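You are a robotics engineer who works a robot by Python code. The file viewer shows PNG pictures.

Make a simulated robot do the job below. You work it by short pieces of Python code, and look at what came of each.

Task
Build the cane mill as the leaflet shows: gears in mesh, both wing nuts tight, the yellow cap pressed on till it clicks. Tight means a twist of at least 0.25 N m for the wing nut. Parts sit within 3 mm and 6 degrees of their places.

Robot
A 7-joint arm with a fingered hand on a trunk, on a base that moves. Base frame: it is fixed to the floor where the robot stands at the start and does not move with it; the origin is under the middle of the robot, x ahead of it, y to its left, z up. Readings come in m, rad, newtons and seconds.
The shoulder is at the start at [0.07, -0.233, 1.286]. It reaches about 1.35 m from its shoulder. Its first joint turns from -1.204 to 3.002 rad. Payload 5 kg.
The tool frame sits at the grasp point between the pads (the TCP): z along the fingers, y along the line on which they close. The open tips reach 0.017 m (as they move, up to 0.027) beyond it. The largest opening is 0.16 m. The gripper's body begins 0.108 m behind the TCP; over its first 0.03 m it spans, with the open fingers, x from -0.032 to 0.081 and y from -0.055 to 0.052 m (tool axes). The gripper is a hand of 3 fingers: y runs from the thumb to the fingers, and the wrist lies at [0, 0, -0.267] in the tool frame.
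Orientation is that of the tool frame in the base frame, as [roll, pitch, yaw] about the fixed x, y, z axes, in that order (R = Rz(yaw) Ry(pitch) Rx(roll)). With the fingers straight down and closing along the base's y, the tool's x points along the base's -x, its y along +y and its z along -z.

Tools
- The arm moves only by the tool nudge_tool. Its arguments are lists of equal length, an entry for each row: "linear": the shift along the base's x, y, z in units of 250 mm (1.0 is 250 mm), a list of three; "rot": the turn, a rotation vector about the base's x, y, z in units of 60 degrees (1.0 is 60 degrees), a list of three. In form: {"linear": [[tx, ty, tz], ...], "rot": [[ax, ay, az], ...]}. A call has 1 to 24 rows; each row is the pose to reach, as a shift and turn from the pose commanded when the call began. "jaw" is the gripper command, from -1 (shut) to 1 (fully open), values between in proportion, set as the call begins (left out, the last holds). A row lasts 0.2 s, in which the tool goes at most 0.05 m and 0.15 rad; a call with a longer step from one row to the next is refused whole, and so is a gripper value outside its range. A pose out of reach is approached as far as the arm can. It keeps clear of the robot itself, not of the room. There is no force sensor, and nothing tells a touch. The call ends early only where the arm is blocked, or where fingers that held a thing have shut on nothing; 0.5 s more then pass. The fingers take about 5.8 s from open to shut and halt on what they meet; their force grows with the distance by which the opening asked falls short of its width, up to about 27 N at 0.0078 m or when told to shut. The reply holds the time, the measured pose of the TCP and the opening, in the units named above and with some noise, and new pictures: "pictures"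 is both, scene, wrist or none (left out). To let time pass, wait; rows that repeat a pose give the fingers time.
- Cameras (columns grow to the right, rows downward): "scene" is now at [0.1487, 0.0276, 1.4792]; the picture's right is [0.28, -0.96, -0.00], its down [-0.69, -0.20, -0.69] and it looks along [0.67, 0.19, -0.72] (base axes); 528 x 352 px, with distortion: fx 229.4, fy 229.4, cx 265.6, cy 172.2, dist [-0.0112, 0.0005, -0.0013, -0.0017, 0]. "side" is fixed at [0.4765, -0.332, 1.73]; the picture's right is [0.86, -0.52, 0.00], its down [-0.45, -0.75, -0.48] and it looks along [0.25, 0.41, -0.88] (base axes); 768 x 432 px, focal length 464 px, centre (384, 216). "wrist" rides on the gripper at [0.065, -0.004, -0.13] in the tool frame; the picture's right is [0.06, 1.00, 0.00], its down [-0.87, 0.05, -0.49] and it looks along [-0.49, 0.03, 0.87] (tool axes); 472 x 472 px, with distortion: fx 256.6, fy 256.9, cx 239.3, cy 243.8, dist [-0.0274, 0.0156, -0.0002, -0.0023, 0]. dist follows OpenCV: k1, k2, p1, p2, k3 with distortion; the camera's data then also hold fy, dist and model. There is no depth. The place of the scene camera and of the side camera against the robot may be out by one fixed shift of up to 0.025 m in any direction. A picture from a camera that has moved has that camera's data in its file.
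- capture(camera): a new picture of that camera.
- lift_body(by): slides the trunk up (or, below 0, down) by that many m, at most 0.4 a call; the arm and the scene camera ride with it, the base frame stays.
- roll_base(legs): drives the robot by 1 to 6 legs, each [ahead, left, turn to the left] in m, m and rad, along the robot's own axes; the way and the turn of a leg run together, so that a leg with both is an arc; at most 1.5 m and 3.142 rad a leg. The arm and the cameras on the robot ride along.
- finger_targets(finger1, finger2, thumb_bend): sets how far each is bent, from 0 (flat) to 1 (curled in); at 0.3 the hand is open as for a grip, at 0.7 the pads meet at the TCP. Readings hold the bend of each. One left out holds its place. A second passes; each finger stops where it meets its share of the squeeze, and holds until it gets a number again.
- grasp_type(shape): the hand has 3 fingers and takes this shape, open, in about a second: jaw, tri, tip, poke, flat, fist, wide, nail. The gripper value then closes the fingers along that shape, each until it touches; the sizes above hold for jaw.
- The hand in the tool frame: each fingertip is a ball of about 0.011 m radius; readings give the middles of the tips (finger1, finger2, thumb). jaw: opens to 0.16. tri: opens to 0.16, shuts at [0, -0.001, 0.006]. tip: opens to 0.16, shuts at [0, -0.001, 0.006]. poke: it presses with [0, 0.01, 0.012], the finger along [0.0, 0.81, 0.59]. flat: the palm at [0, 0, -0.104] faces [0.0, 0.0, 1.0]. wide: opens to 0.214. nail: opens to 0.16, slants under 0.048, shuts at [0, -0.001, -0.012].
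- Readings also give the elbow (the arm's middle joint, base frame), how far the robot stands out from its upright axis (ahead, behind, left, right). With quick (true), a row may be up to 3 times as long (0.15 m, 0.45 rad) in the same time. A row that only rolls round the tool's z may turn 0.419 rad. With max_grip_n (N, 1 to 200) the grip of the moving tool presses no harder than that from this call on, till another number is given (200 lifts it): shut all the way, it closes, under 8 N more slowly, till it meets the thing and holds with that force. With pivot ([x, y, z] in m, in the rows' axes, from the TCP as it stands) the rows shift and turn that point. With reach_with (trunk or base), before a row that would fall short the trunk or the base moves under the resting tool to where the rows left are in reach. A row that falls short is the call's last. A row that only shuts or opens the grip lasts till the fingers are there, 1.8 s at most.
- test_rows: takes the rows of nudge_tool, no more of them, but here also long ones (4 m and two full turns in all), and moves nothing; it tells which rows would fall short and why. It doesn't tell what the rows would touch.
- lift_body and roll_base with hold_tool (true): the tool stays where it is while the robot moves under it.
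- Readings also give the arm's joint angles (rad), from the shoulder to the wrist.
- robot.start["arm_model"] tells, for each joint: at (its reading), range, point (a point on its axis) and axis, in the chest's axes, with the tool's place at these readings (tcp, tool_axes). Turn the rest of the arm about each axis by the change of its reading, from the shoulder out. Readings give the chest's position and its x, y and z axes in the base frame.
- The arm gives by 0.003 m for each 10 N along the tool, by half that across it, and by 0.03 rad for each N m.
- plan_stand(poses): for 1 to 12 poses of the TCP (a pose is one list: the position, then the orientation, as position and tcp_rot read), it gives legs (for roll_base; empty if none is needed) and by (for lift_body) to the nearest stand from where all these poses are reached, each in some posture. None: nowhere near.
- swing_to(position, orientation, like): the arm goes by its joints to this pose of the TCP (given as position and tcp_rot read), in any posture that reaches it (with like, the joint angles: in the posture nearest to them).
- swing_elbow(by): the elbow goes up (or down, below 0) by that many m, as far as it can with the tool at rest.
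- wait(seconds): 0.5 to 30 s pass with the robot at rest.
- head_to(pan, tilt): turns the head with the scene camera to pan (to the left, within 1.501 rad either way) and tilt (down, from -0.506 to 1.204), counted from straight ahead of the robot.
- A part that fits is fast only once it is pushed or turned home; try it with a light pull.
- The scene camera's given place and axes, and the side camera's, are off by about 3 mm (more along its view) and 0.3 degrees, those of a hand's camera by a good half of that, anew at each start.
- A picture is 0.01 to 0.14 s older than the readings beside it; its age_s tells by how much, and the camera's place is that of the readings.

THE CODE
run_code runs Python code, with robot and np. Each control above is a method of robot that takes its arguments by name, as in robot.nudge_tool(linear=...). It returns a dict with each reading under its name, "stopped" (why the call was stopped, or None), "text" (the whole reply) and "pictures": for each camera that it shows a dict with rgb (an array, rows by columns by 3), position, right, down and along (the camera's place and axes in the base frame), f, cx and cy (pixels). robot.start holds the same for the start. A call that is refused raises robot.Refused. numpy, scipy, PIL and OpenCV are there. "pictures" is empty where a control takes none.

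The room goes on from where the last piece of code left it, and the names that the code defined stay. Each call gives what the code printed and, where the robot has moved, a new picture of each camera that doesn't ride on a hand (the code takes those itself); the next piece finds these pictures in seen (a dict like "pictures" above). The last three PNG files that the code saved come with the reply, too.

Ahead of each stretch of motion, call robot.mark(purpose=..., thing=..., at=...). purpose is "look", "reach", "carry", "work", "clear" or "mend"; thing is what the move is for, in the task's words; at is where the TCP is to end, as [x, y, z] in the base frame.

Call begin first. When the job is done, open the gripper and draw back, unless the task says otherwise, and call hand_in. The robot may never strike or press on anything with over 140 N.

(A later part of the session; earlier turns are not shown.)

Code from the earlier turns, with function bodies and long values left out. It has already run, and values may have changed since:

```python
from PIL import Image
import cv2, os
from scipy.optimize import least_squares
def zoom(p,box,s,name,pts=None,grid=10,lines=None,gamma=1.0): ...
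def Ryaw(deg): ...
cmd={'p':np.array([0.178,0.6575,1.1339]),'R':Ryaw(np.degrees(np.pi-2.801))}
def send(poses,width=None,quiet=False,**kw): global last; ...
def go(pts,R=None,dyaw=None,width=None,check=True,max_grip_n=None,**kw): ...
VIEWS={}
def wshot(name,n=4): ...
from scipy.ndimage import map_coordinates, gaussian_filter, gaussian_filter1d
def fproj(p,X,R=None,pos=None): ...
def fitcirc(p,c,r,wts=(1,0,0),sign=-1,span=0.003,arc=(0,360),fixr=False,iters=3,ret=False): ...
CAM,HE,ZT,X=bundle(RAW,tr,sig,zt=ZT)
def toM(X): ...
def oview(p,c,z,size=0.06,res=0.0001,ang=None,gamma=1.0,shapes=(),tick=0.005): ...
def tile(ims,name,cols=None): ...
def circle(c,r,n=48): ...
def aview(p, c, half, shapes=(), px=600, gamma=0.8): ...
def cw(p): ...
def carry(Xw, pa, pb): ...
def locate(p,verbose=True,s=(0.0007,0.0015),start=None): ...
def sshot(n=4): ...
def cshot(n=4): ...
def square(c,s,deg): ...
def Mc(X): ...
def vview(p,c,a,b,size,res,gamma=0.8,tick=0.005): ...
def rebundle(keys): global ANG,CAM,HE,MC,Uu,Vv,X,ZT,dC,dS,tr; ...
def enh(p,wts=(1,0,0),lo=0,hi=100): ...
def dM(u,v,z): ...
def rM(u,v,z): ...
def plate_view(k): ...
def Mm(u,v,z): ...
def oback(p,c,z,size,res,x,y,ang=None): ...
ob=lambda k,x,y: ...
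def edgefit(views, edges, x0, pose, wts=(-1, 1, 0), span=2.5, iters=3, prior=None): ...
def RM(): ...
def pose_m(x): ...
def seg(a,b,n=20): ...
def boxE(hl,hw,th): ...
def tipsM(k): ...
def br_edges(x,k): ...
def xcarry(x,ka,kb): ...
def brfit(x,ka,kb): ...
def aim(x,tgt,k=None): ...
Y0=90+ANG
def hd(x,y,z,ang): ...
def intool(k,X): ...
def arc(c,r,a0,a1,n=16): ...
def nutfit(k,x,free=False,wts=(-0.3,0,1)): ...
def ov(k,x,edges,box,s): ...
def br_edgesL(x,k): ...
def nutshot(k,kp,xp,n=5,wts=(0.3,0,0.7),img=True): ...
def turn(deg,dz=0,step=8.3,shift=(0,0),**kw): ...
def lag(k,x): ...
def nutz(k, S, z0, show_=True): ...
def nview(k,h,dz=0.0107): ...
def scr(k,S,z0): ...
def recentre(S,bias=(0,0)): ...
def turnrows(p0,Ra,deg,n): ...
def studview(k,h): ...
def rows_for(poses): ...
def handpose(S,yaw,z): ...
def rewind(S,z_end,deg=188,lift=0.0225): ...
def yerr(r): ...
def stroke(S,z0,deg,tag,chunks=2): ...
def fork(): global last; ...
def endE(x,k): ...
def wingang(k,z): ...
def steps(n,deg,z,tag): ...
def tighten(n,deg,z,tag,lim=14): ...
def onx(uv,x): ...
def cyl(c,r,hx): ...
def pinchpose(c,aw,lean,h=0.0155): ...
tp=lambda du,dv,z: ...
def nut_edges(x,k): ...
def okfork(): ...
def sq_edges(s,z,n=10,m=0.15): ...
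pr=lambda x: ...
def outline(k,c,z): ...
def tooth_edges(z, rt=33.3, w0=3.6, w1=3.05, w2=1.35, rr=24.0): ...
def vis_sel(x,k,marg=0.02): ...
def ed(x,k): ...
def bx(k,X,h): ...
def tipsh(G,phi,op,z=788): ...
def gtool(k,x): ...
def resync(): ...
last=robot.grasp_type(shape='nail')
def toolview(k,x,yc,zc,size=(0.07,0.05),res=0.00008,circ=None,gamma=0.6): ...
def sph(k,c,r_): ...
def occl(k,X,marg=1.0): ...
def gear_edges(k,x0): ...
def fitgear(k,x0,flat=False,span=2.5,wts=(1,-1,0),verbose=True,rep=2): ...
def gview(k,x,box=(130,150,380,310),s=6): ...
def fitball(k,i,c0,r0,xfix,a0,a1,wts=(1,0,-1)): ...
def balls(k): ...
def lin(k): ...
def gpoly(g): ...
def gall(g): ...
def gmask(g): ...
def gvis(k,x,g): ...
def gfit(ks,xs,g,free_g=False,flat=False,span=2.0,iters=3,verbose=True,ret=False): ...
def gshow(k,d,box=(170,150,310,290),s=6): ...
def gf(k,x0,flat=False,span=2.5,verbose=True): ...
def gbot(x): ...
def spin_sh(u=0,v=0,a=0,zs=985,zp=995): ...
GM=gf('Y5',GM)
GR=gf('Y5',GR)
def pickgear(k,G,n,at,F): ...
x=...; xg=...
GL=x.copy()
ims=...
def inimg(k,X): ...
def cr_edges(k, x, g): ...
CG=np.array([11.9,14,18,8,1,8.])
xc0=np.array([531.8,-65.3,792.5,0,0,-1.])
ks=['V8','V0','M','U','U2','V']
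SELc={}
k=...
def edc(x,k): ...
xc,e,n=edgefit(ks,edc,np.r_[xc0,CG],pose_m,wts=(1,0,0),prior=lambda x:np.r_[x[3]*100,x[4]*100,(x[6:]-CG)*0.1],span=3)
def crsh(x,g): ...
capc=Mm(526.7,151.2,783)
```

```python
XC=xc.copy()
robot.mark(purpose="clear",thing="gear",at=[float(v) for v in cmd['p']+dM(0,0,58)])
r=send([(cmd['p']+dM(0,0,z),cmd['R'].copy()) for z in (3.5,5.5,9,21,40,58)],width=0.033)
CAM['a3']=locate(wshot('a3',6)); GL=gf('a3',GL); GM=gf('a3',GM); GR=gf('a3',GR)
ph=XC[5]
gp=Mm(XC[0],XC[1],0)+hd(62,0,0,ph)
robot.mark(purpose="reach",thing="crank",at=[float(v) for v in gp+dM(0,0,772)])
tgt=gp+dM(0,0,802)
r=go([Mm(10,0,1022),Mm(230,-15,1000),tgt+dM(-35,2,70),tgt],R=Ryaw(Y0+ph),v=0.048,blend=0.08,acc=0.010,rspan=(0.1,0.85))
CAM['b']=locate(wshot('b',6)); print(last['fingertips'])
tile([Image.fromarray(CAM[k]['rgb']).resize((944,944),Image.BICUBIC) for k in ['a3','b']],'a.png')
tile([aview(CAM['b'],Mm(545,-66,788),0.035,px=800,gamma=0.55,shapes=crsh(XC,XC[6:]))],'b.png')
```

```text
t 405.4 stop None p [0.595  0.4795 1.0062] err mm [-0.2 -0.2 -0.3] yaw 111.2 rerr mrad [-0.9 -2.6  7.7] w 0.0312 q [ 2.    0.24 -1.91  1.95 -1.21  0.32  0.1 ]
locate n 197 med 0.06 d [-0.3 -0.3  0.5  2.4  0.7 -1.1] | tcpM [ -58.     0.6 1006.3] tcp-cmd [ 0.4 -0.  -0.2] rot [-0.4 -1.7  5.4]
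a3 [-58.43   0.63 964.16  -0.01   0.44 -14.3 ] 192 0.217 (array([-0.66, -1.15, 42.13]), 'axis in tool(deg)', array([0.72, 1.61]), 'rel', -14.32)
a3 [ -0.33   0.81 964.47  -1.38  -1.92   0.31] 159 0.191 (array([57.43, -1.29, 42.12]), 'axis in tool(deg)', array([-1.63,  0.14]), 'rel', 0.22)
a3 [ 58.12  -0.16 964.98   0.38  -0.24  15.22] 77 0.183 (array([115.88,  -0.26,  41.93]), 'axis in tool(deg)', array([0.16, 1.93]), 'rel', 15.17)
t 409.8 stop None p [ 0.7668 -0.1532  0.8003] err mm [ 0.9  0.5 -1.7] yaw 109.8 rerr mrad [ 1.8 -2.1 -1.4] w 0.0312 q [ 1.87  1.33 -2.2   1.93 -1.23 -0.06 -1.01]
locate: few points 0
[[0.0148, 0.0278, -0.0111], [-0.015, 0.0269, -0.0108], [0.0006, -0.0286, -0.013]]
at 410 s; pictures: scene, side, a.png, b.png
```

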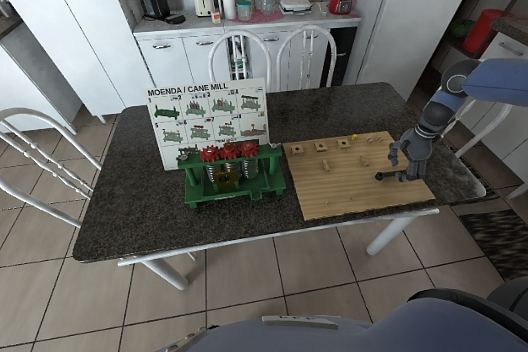

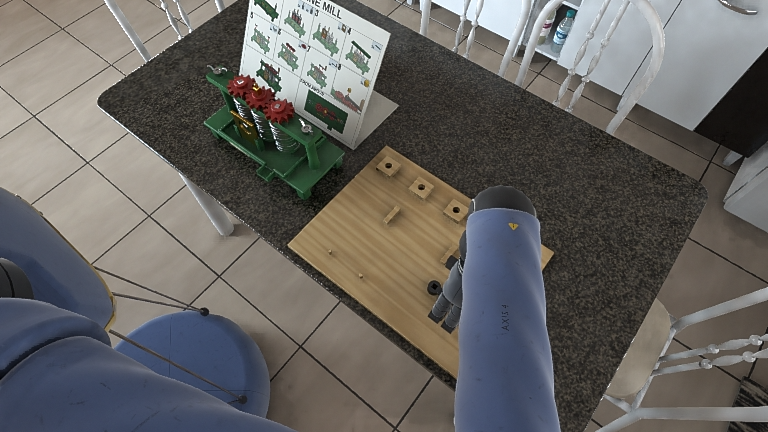

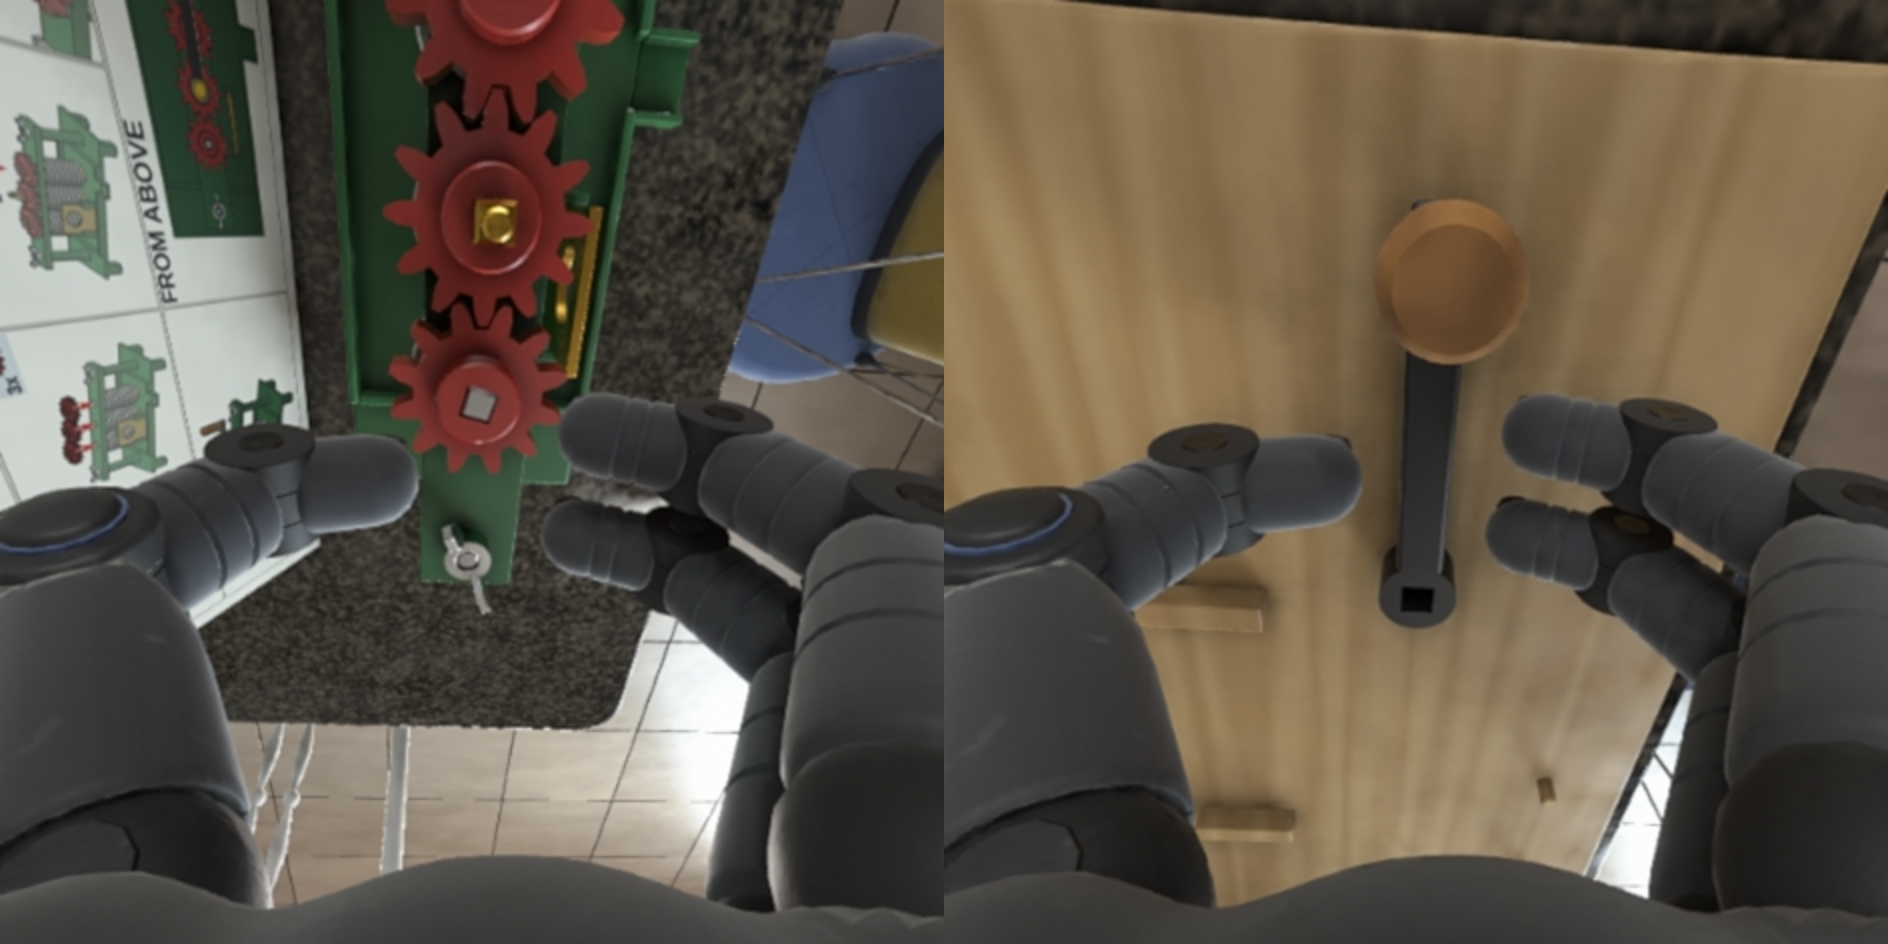

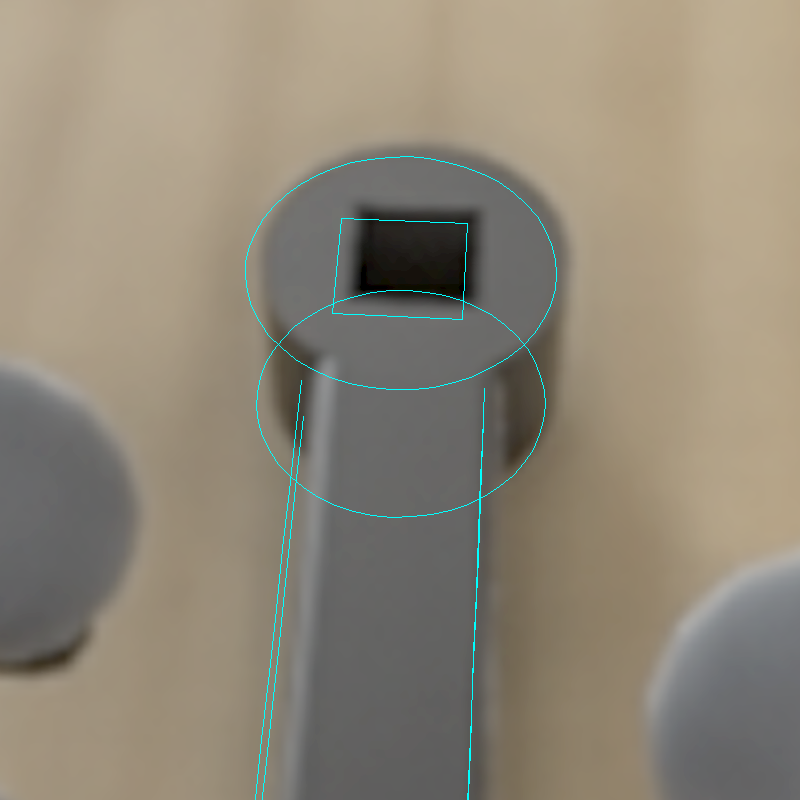

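```python
def efit(k,edges,x0,free,span=2.5,iters=4,prior=None,thr=0.004,ret=False,gam=2.2):
    # edges(x)->list of arrays in the part frame (mm); x[:6] pose; linear light colour gradients
    x=np.array(x0,float); L=((CAM[k]['rgb']/255.)**gam).astype(np.float32); free=list(free)
    def P2(x): R,t=pose_m(x); return [fproj(CAM[k],E@R.T+t) for E in edges(x)]
    for it in range(iters):
        UV=P2(x); N=[]; R,t=pose_m(x); V=~occl(k,np.concatenate(edges(x))@R.T+t,1.5)
        for uv in UV: T=np.gradient(uv,axis=0); n=np.c_[T[:,1],-T[:,0]]; N.append(n/np.linalg.norm(n,axis=1)[:,None])
        uv=np.concatenate(UV); N=np.concatenate(N); s=np.linspace(-span-.6,span+.6,61)
        Q=(uv[:,None]+s[None,:,None]*N[:,None]).astype(np.float32); I=cv2.remap(L,Q[...,0],Q[...,1],cv2.INTER_CUBIC)
        gr=np.linalg.norm(np.gradient(gaussian_filter1d(I,0.35/(s[1]-s[0]),axis=1),axis=1),axis=2)/(s[1]-s[0]); gr[:,:5]=0; gr[:,-5:]=0; j=gr.argmax(1)
        ok=V&(j>5)&(j<55)&(gr.max(1)>thr); E=uv+s[j,None]*N
        def f(p):
            y=x.copy(); y[free]=p; r=((np.concatenate(P2(y))-E)*N).sum(1)[ok]
            return np.r_[r,(p-np.array(x0,float)[free])*0.01] if prior is None else np.r_[r,prior(y)]
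        so=least_squares(f,x[free],loss='cauchy',f_scale=0.3); x[free]=so.x; span=max(1.3,span*0.7)
    print(k,np.round(x,2).tolist(),int(ok.sum()),round(float(np.median(np.abs(so.fun))),3))
    return (x,E[ok]) if ret else x
def cre(x):
    hs,rh,H,aw,L,kz,kr,kz2,kr2=x[6:15]
    E=sq_edges(hs,0,8,0.2)+[arc([0,0,0],rh,100,260,30),arc([0,0,-H],rh,48,75,6),arc([0,0,-H],rh,-75,-48,6)]
    E+=[seg([32,q*aw,-3],[88,q*aw,-3],24) for q in (1,-1)]
    E+=[arc([L,0,kz],kr,25,335,50),arc([L,0,kz2],kr2,-80,80,20)]
    return E
x0=np.r_[530.5,-65,791,0,0,-1.1,11.9,14,17,8,115,54,12,58,10]
x=efit('b',cre,x0,[0,1,5,10,12,14],span=6)
x,E=efit('b',cre,x,[0,1,5,6,7,8,9,10,11,12,13,14],span=3,ret=True,prior=lambda y:np.r_[(y[11]-54)*0.3,(y[13]-y[11]-4)*0.3])
print(gtool('b',x))
def eshow(k,E,x,edges,box,s):
    R,t=pose_m(x); im=zoom(CAM[k],box,s,'t.jpg',grid=0,gamma=0.6,lines=[fproj(CAM[k],e@R.T+t) for e in edges(x)]); return im
tile([eshow('b',E,x,cre,(200,85,310,200),8),eshow('b',E,x,cre,(205,245,270,325),12)],'a.png')
```

```text
b [530.43, -65.11, 791.0, 0.0, 0.0, -0.85, 11.9, 14.0, 17.0, 8.0, 115.04, 54.0, 12.4, 58.0, 9.32] 192 0.189
b [530.64, -65.12, 791.0, 0.0, 0.0, -0.85, 12.09, 14.32, 17.81, 8.04, 114.78, 53.58, 12.46, 59.0, 9.37] 192 0.12
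(array([-63.45,   0.94,  11.24]), 'axis in tool(deg)', array([-0.16, -0.18]), 'rel', 0.23)
at 410 s; pictures: a.png
```

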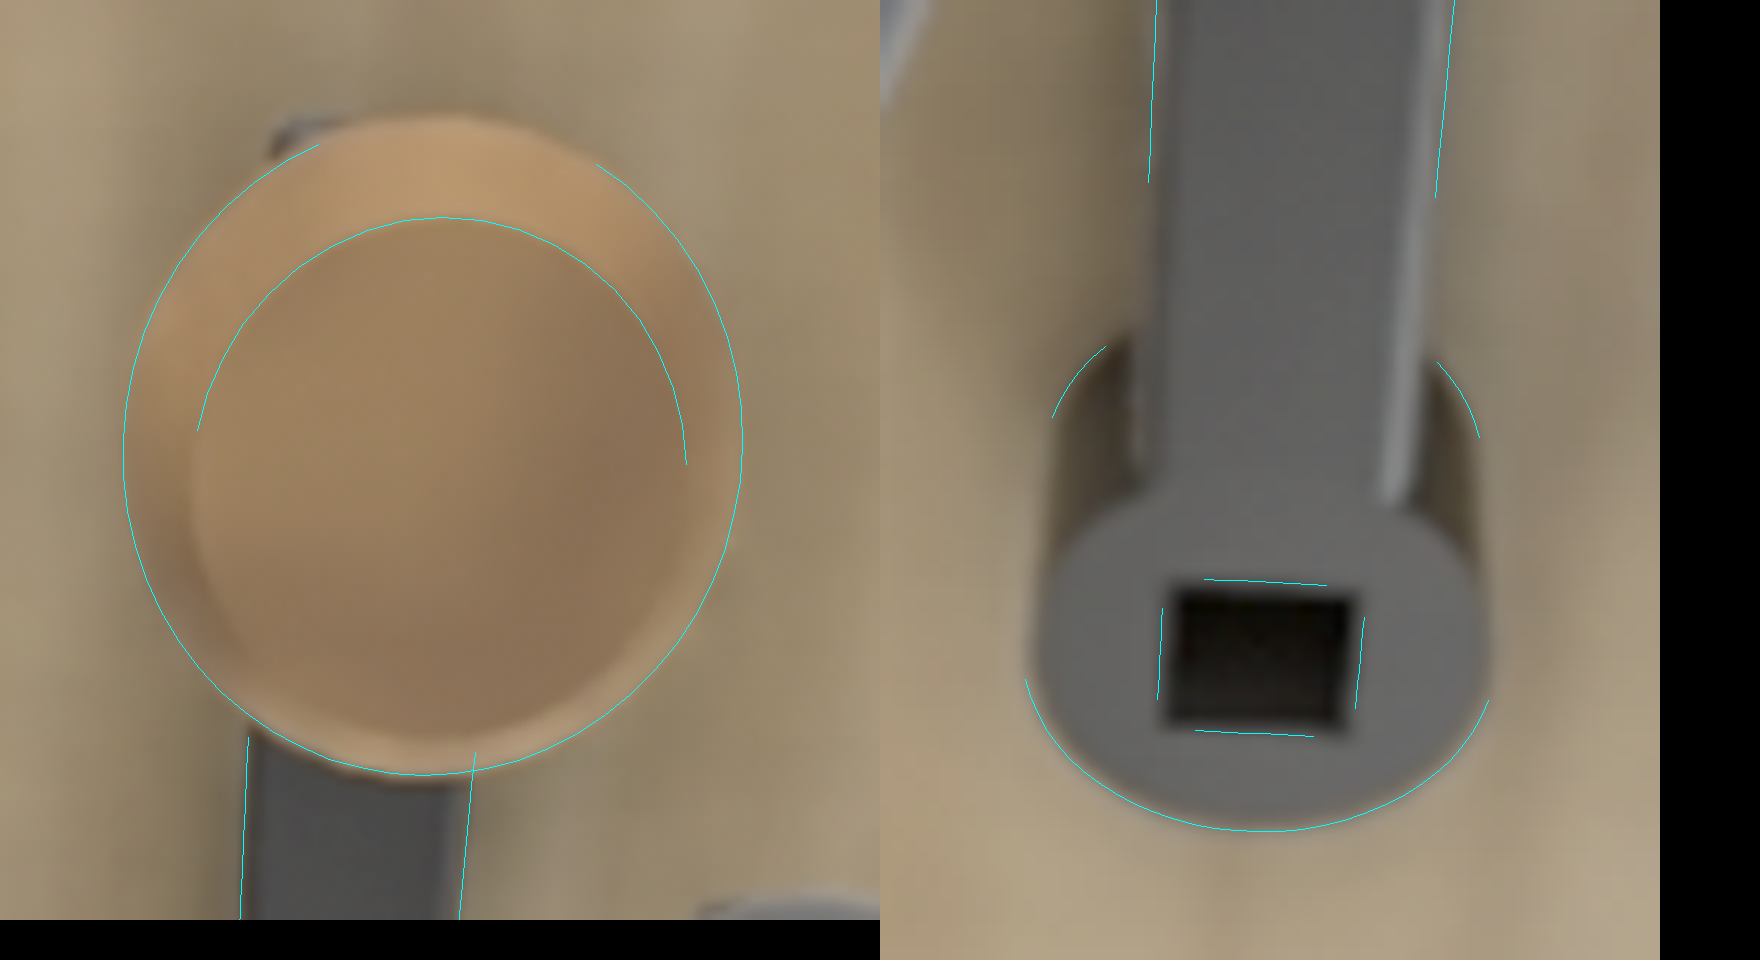

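```python
xb=x.copy()
r=go([cmd['p']+dM(0,0,-29.8)],width=0.028,v=0.011,acc=0.004)
CAM['b1']=cw(wshot('b1',6)); print(last['fingertips'])
sc=0.982; xs0=xb.copy(); xs0[6:]*=sc; xs0[:3]=Mc(CAM['b']['position']+(Mm(*xb[:3])-CAM['b']['position'])*sc); xb=xs0.copy(); print(gtool('b',xb))
x=efit('b1',cre,xb,[0,1,2,5,10,12,14],span=6)
x,E=efit('b1',cre,x,[0,1,2,5,8,9,10,12,13,14],span=3,ret=True)
print(gtool('b1',x))
tile([Image.fromarray(CAM['b1']['rgb']).resize((944,944),Image.BICUBIC),eshow('b1',E,x,cre,(170,60,340,350),3.3)],'a.png')
```

```text
t 411.5 stop None p [ 0.7656 -0.1537  0.7714] err mm [-0.3  0.  -0.8] yaw 109.8 rerr mrad [ 2.5 -4.  -1.4] w 0.0267 q [ 1.77  1.33 -2.15  1.91 -1.18 -0.09 -1.02]
[[0.0156, 0.0235, -0.0122], [-0.0151, 0.0239, -0.0106], [0.0004, -0.0268, -0.0123]]
(array([-61.19,   0.87,   8.74]), 'axis in tool(deg)', array([-0.16, -0.18]), 'rel', 0.23)
b1 [532.09, -66.36, 793.29, 0.0, 0.0, -0.96, 11.87, 14.06, 17.49, 7.9, 113.34, 52.61, 12.62, 57.94, 9.49] 184 0.168
b1 [532.42, -66.34, 793.56, 0.0, 0.0, -0.94, 11.87, 14.06, 17.73, 7.63, 113.08, 52.61, 12.56, 58.81, 9.47] 183 0.124
(array([-62.35,   0.36, -21.02]), 'axis in tool(deg)', array([-0.07, -0.25]), 'rel', 0.21)
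at 411 s; pictures: scene, side, a.png
```

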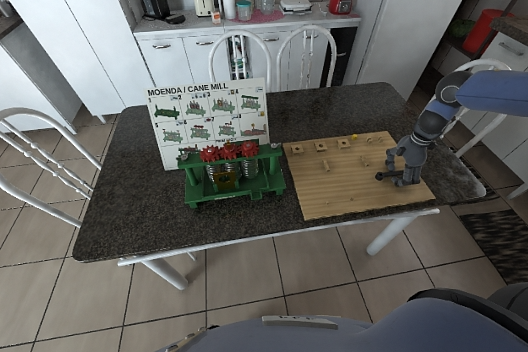

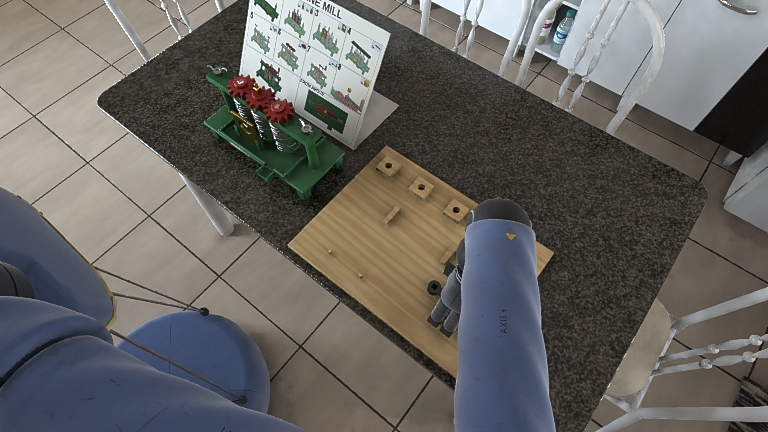

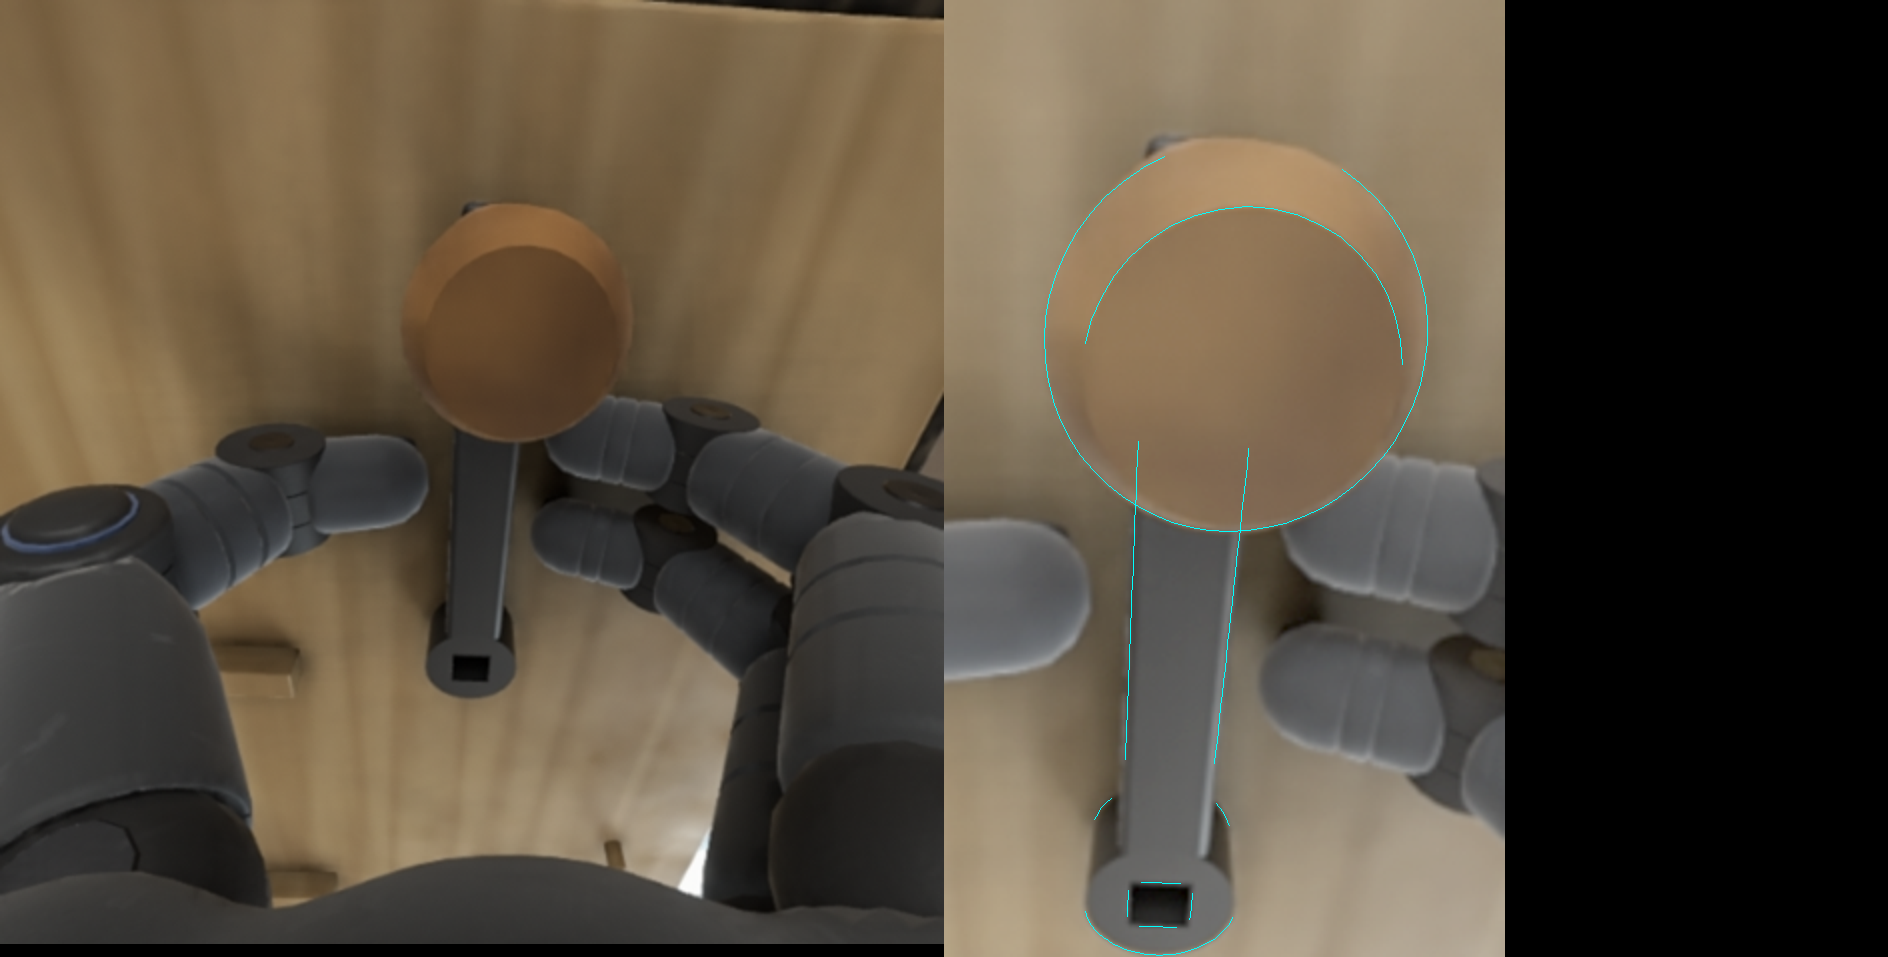

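```python
xb1=x.copy()
r=send([(cmd['p'].copy(),cmd['R'].copy())],jaw=-1,max_grip_n=16)
CAM['b2']=cw(wshot('b2',6)); print(last['fingertips'])
def cre2(x):
    hs,rh,H,aw,L,kz,kr,kz2,kr2=x[6:15]
    E=sq_edges(hs,0,8,0.2)+[arc([0,0,0],rh,100,260,30),arc([0,0,-H],rh,48,75,6),arc([0,0,-H],rh,-75,-48,6)]
    E+=[seg([34,q*aw,-3],[76,q*aw,-3],12) for q in (1,-1)]
    E+=[arc([L,0,kz],kr,25,335,50),arc([L,0,kz2],kr2,-80,80,20)]
    return E
xb1=efit('b1',cre2,xb1,[0,1,2,5,8,9,10,12,13,14]); print(gtool('b1',xb1))
x=efit('b1',cre2,xb1,range(6)); print(gtool('b1',x))
x=efit('b2',cre2,xb1,range(6),span=6,iters=6); print(gtool('b2',x)); xb2=x.copy()
tile([Image.fromarray(CAM['b2']['rgb']).resize((944,944),Image.BICUBIC),eshow('b2',E,x,cre2,(170,60,340,350),3.3)],'a.png')
ims=[]
for k in ['S0','s']:
    h=fitcirc(CAM[k],Mm(532,-66,792),0.0143,wts=(1,0,0),sign=1,span=0.004,fixr=False)
    ke=edgefit([k],lambda x,k:[seg([q*x[6],0,15],[q*(x[6]+0.5),0,50],20) for q in (1,-1)],[646.5,-68,792,0,0,0,12],pose_m,wts=(1,-1,0),prior=lambda x:(x[1:6]-[-68,792,0,0,0])*100)
    ho=edgefit([k],lambda x,k:sq_edges(x[6],0,6,0.25),[532,-66,792,0,0,-1,11.5],pose_m,wts=(1,1,1),prior=lambda x:(x[2:6]-[792,0,0,-1])*100,span=1.5)
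    print(k,Mc(h[0]),h[1:],np.round(ke[0],2),np.round(ho[0],2))
    ims.append(oview(CAM[k],Mm(589,-55,0),0.792,(0.16,0.07),0.0001,gamma=0.6,shapes=[circle(Mm(ke[0][0],-68,792+53),0.0125),circle(h[0],h[1])]))
tile(ims,'b.png',1)
```

```text
t 412.8 stop None p [ 0.7657 -0.1535  0.771 ] err mm [-0.2  0.2 -1.2] yaw 109.8 rerr mrad [ 2.5 -4.  -1.4] w 0.0123 q [ 1.77  1.33 -2.15  1.91 -1.18 -0.09 -1.02]
[[0.0146, 0.0149, -0.0127], [-0.0145, 0.0153, -0.0118], [0.0, -0.0175, -0.0141]]
b1 [532.3, -66.35, 793.46, 0.0, 0.0, -0.94, 11.87, 14.06, 17.78, 7.65, 113.18, 52.61, 12.58, 58.78, 9.49] 166 0.126
(array([-62.47,   0.37, -20.92]), 'axis in tool(deg)', array([-0.07, -0.25]), 'rel', 0.21)
b1 [532.3, -66.4, 793.47, 0.22, 0.0, -0.82, 11.87, 14.06, 17.78, 7.65, 113.18, 52.61, 12.58, 58.78, 9.49] 166 0.126
(array([-62.47,   0.42, -20.93]), 'axis in tool(deg)', array([-0.07, -0.04]), 'rel', 0.34)
b2 [532.48, -65.73, 794.45, 1.78, 0.31, -0.94, 11.87, 14.06, 17.78, 7.65, 113.18, 52.61, 12.58, 58.78, 9.49] 154 0.134
(array([-62.15,  -0.15, -22.2 ]), 'axis in tool(deg)', array([0.24, 1.53]), 'rel', 0.2)
S0 [531.8 -64.6 792. ] (np.float64(0.012798772938340584), np.float64(0.29976865273710973)) [645.85 -68.   792.    -0.     0.    -0.    11.69] [532.33 -65.72 792.     0.     0.    -1.    10.84]
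s [534.7 -68.6 792. ] (np.float64(0.016549249215646218), np.float64(0.5770700567905833)) [645.53 -68.   792.    -0.     0.    -0.    12.03] [532.37 -65.73 792.     0.     0.    -1.    10.87]
at 413 s; pictures: scene, side, a.png, b.png
```

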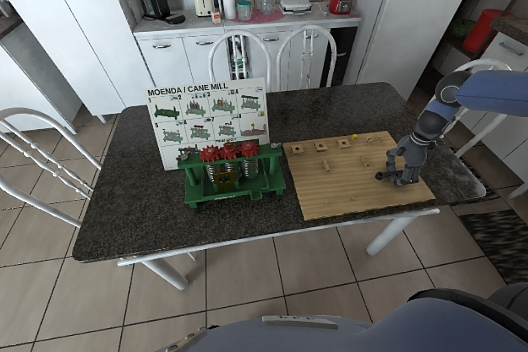

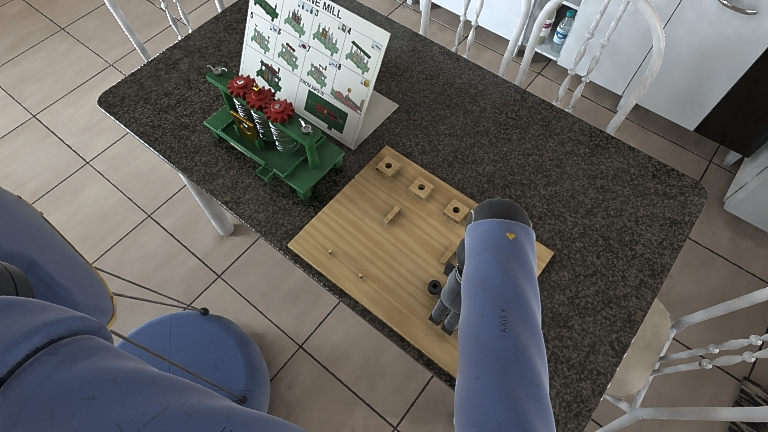

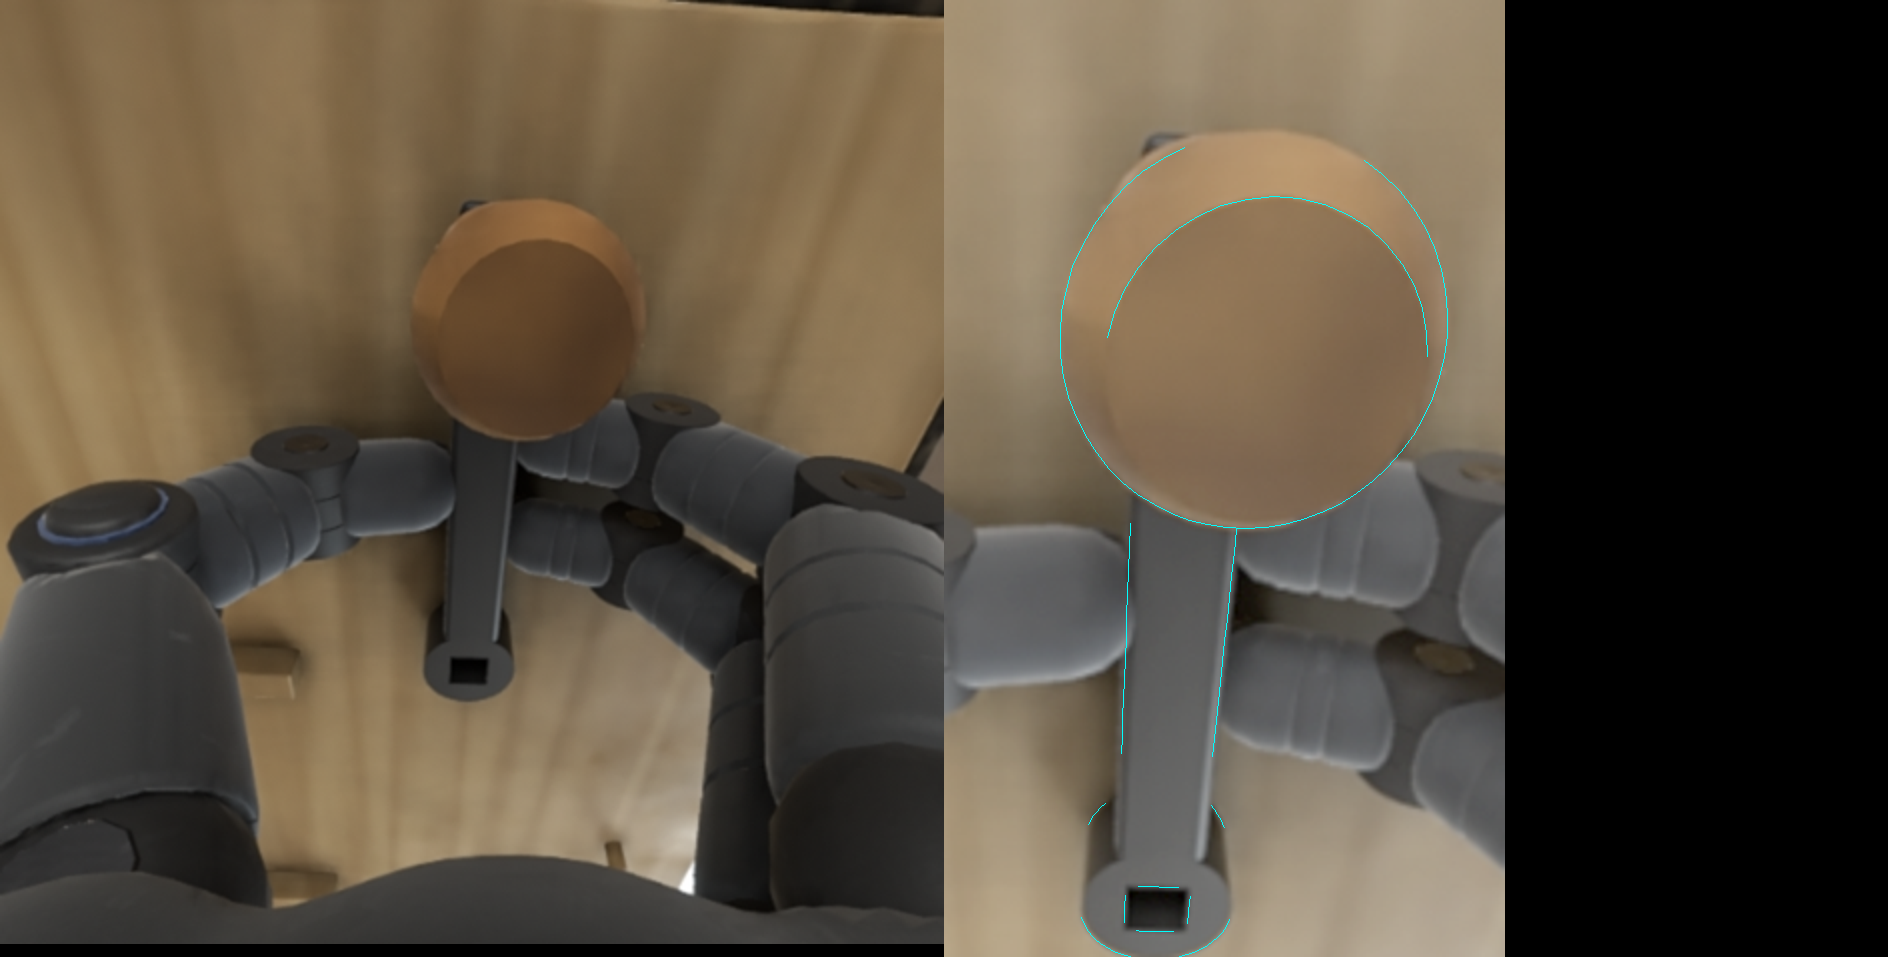

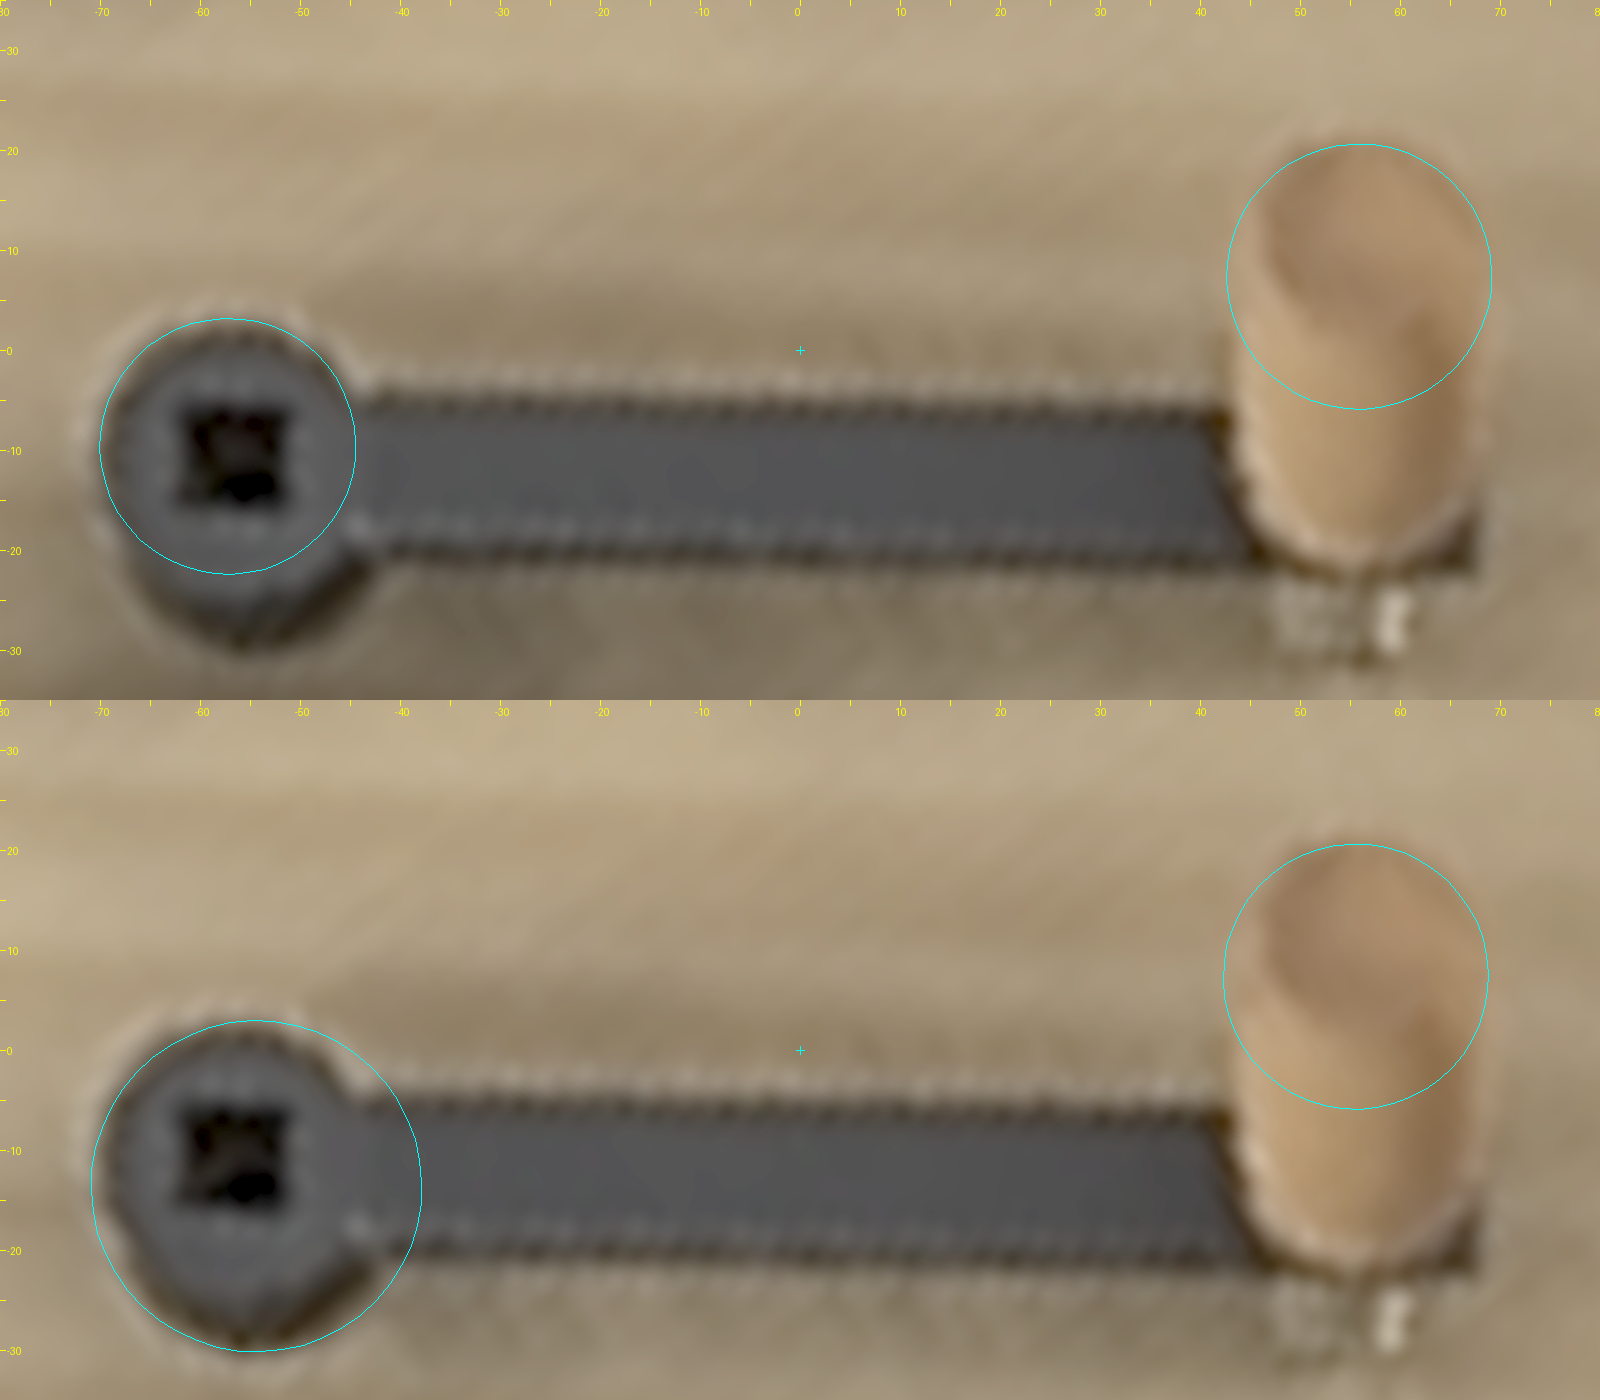

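```python
robot.mark(purpose="carry",thing="crank",at=[float(v) for v in Mm(62,0,961)])
r=send([(cmd['p']+dM(0,0,z),cmd['R'].copy()) for z in (3,9,17,26,32)])
if r['stopped']: resync()
CAM['b3']=cw(wshot('b3',6)); print(last['fingertips'])
x=efit('b3',cre2,xcarry(xb2,'b2','b3'),range(6),span=6,iters=6); t=gtool('b3',x); print(t); k='b3'; xg=x.copy()
if not r['stopped'] and np.abs(t[0]-gtool('b2',xb2)[0]).max()<2.5 and np.abs(t[2]).max()<4:
    Pt,Rt=aim(xg,[-0.3,0.2,994.5+18+5,0,0,0],'b3')
    r=go([Mm(540,-62,860),Mm(300,-15,1005),Pt+dM(30,0,14),Pt],R=Rt,v=0.042,acc=0.008,blend=0.09,rspan=(0.05,0.9))
    CAM['c']=locate(wshot('c',6)); k='c'
    x=efit('c',cre2,xcarry(xg,'b3','c'),range(6),span=4,iters=5); print(gtool('c',x),last['fingertips'])
tile([Image.fromarray(CAM[k]['rgb']).resize((944,944),Image.BICUBIC),eshow(k,E,x,cre2,(170,60,340,350),3.3)],'a.png')
```

```text
t 414.1 stop None p [ 0.7652 -0.1529  0.8048] err mm [-0.7  0.8  0.6] yaw 109.9 rerr mrad [ 5.7 -3.9  0.6] w 0.0108 q [ 1.8   1.35 -2.11  1.94 -1.25 -0.07 -1.01]
[[0.0146, 0.0149, -0.0127], [-0.0145, 0.0153, -0.0118], [0.0, -0.0175, -0.0141]]
b3 [530.76, -66.05, 828.02, 2.32, 1.79, -1.66, 11.87, 14.06, 17.78, 7.65, 113.18, 52.61, 12.58, 58.78, 9.49] 154 0.115
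(array([-61.95,  -0.88, -23.11]), 'axis in tool(deg)', array([1.66, 2.07]), 'rel', -0.58)
t 418.4 stop None p [0.6366 0.3673 0.9954] err mm [-0.9  0.4 -0.8] yaw 111.7 rerr mrad [1.9 3.4 0.8] w 0.0103 q [ 2.02  0.42 -1.98  2.06 -1.22  0.3  -0.02]
locate n 187 med 0.06 d [-0.   0.2 -0.7  1.5  0.6 -1.3] | tcpM [ 62.5  -0.9 995.7] tcp-cmd [-0.  -0.2 -0.6] rot [ 0.4  2.2 -1.5]
c [0.1, 0.13, 1016.11, 0.58, -0.5, 0.33, 11.87, 14.06, 17.78, 7.65, 113.18, 52.61, 12.58, 58.78, 9.49] 130 0.323
(array([-61.77,  -0.78, -22.23]), 'axis in tool(deg)', array([1.09, 2.75]), 'rel', -0.19) [[0.0146, 0.0149, -0.0127], [-0.0145, 0.0153, -0.0118], [-0.0001, -0.0177, -0.0126]]
at 418 s; pictures: scene, side, a.png
```

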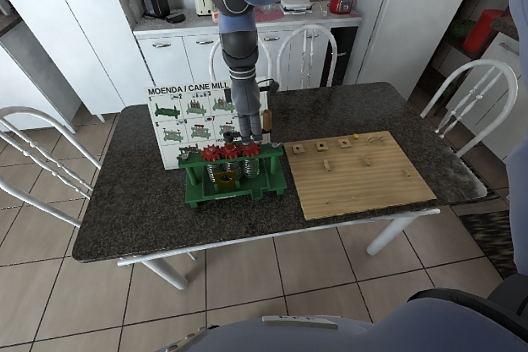

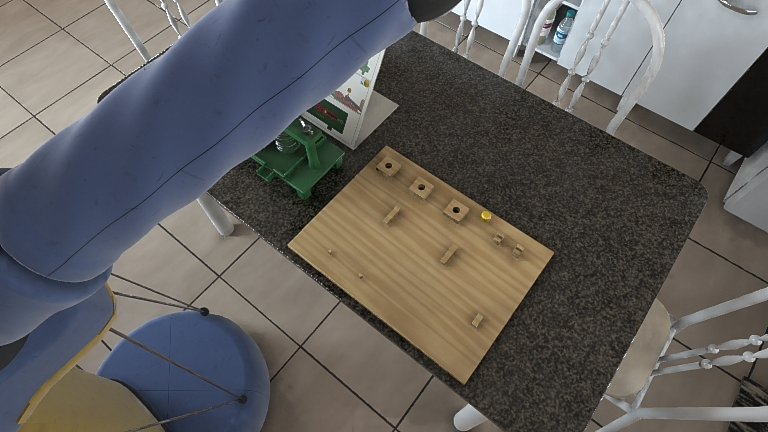

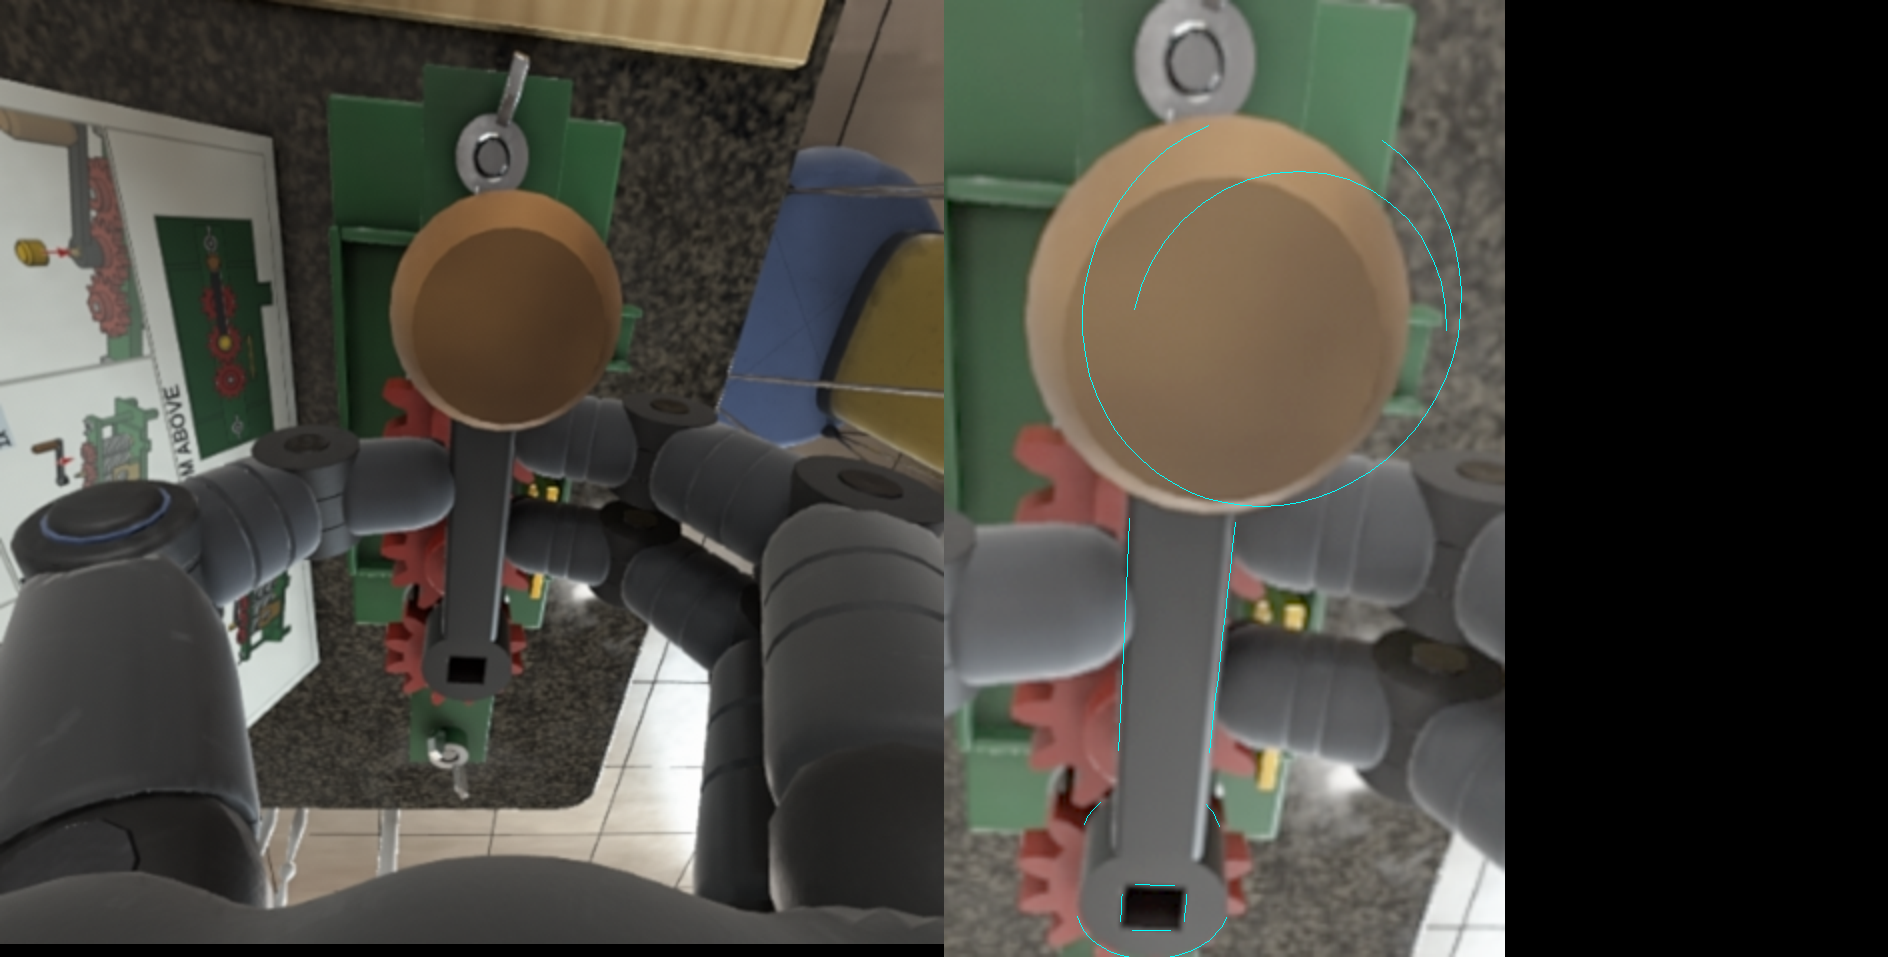

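```python
x[3]-=2.9
x=efit('c',cre2,x,range(6),span=5,iters=6); x=efit('c',cre2,x,range(6),span=2,iters=3); print(gtool('c',x))
def cbot(x): R,t=pose_m(x); return np.round(toM(R@np.array([0,0,-18.])+t)*1000,2)
print(cbot(x))
tile([eshow('c',E,x,cre2,(185,85,325,230),6),eshow('c',E,x,cre2,(190,280,280,360),10)],'a.png')
tile([oview(CAM[k],Mm(0,0,0),0.9945,0.03,0.00005,shapes=spin_sh(-0.3,0.3,0,984.5,994.5)) for k in ['a','a2','a3']],'b.png')
```

```text
c [-0.28, 0.21, 1015.8, -2.82, -0.69, 0.55, 11.87, 14.06, 17.78, 7.65, 113.18, 52.61, 12.58, 58.78, 9.49] 153 0.123
c [-0.28, 0.21, 1015.79, -2.82, -0.69, 0.56, 11.87, 14.06, 17.78, 7.65, 113.18, 52.61, 12.58, 58.78, 9.49] 153 0.119
(array([-62.16,  -0.87, -21.92]), 'axis in tool(deg)', array([ 0.9 , -0.64]), 'rel', 0.03)
[ -0.06  -0.67 997.82]
at 418 s; pictures: a.png, b.png
```

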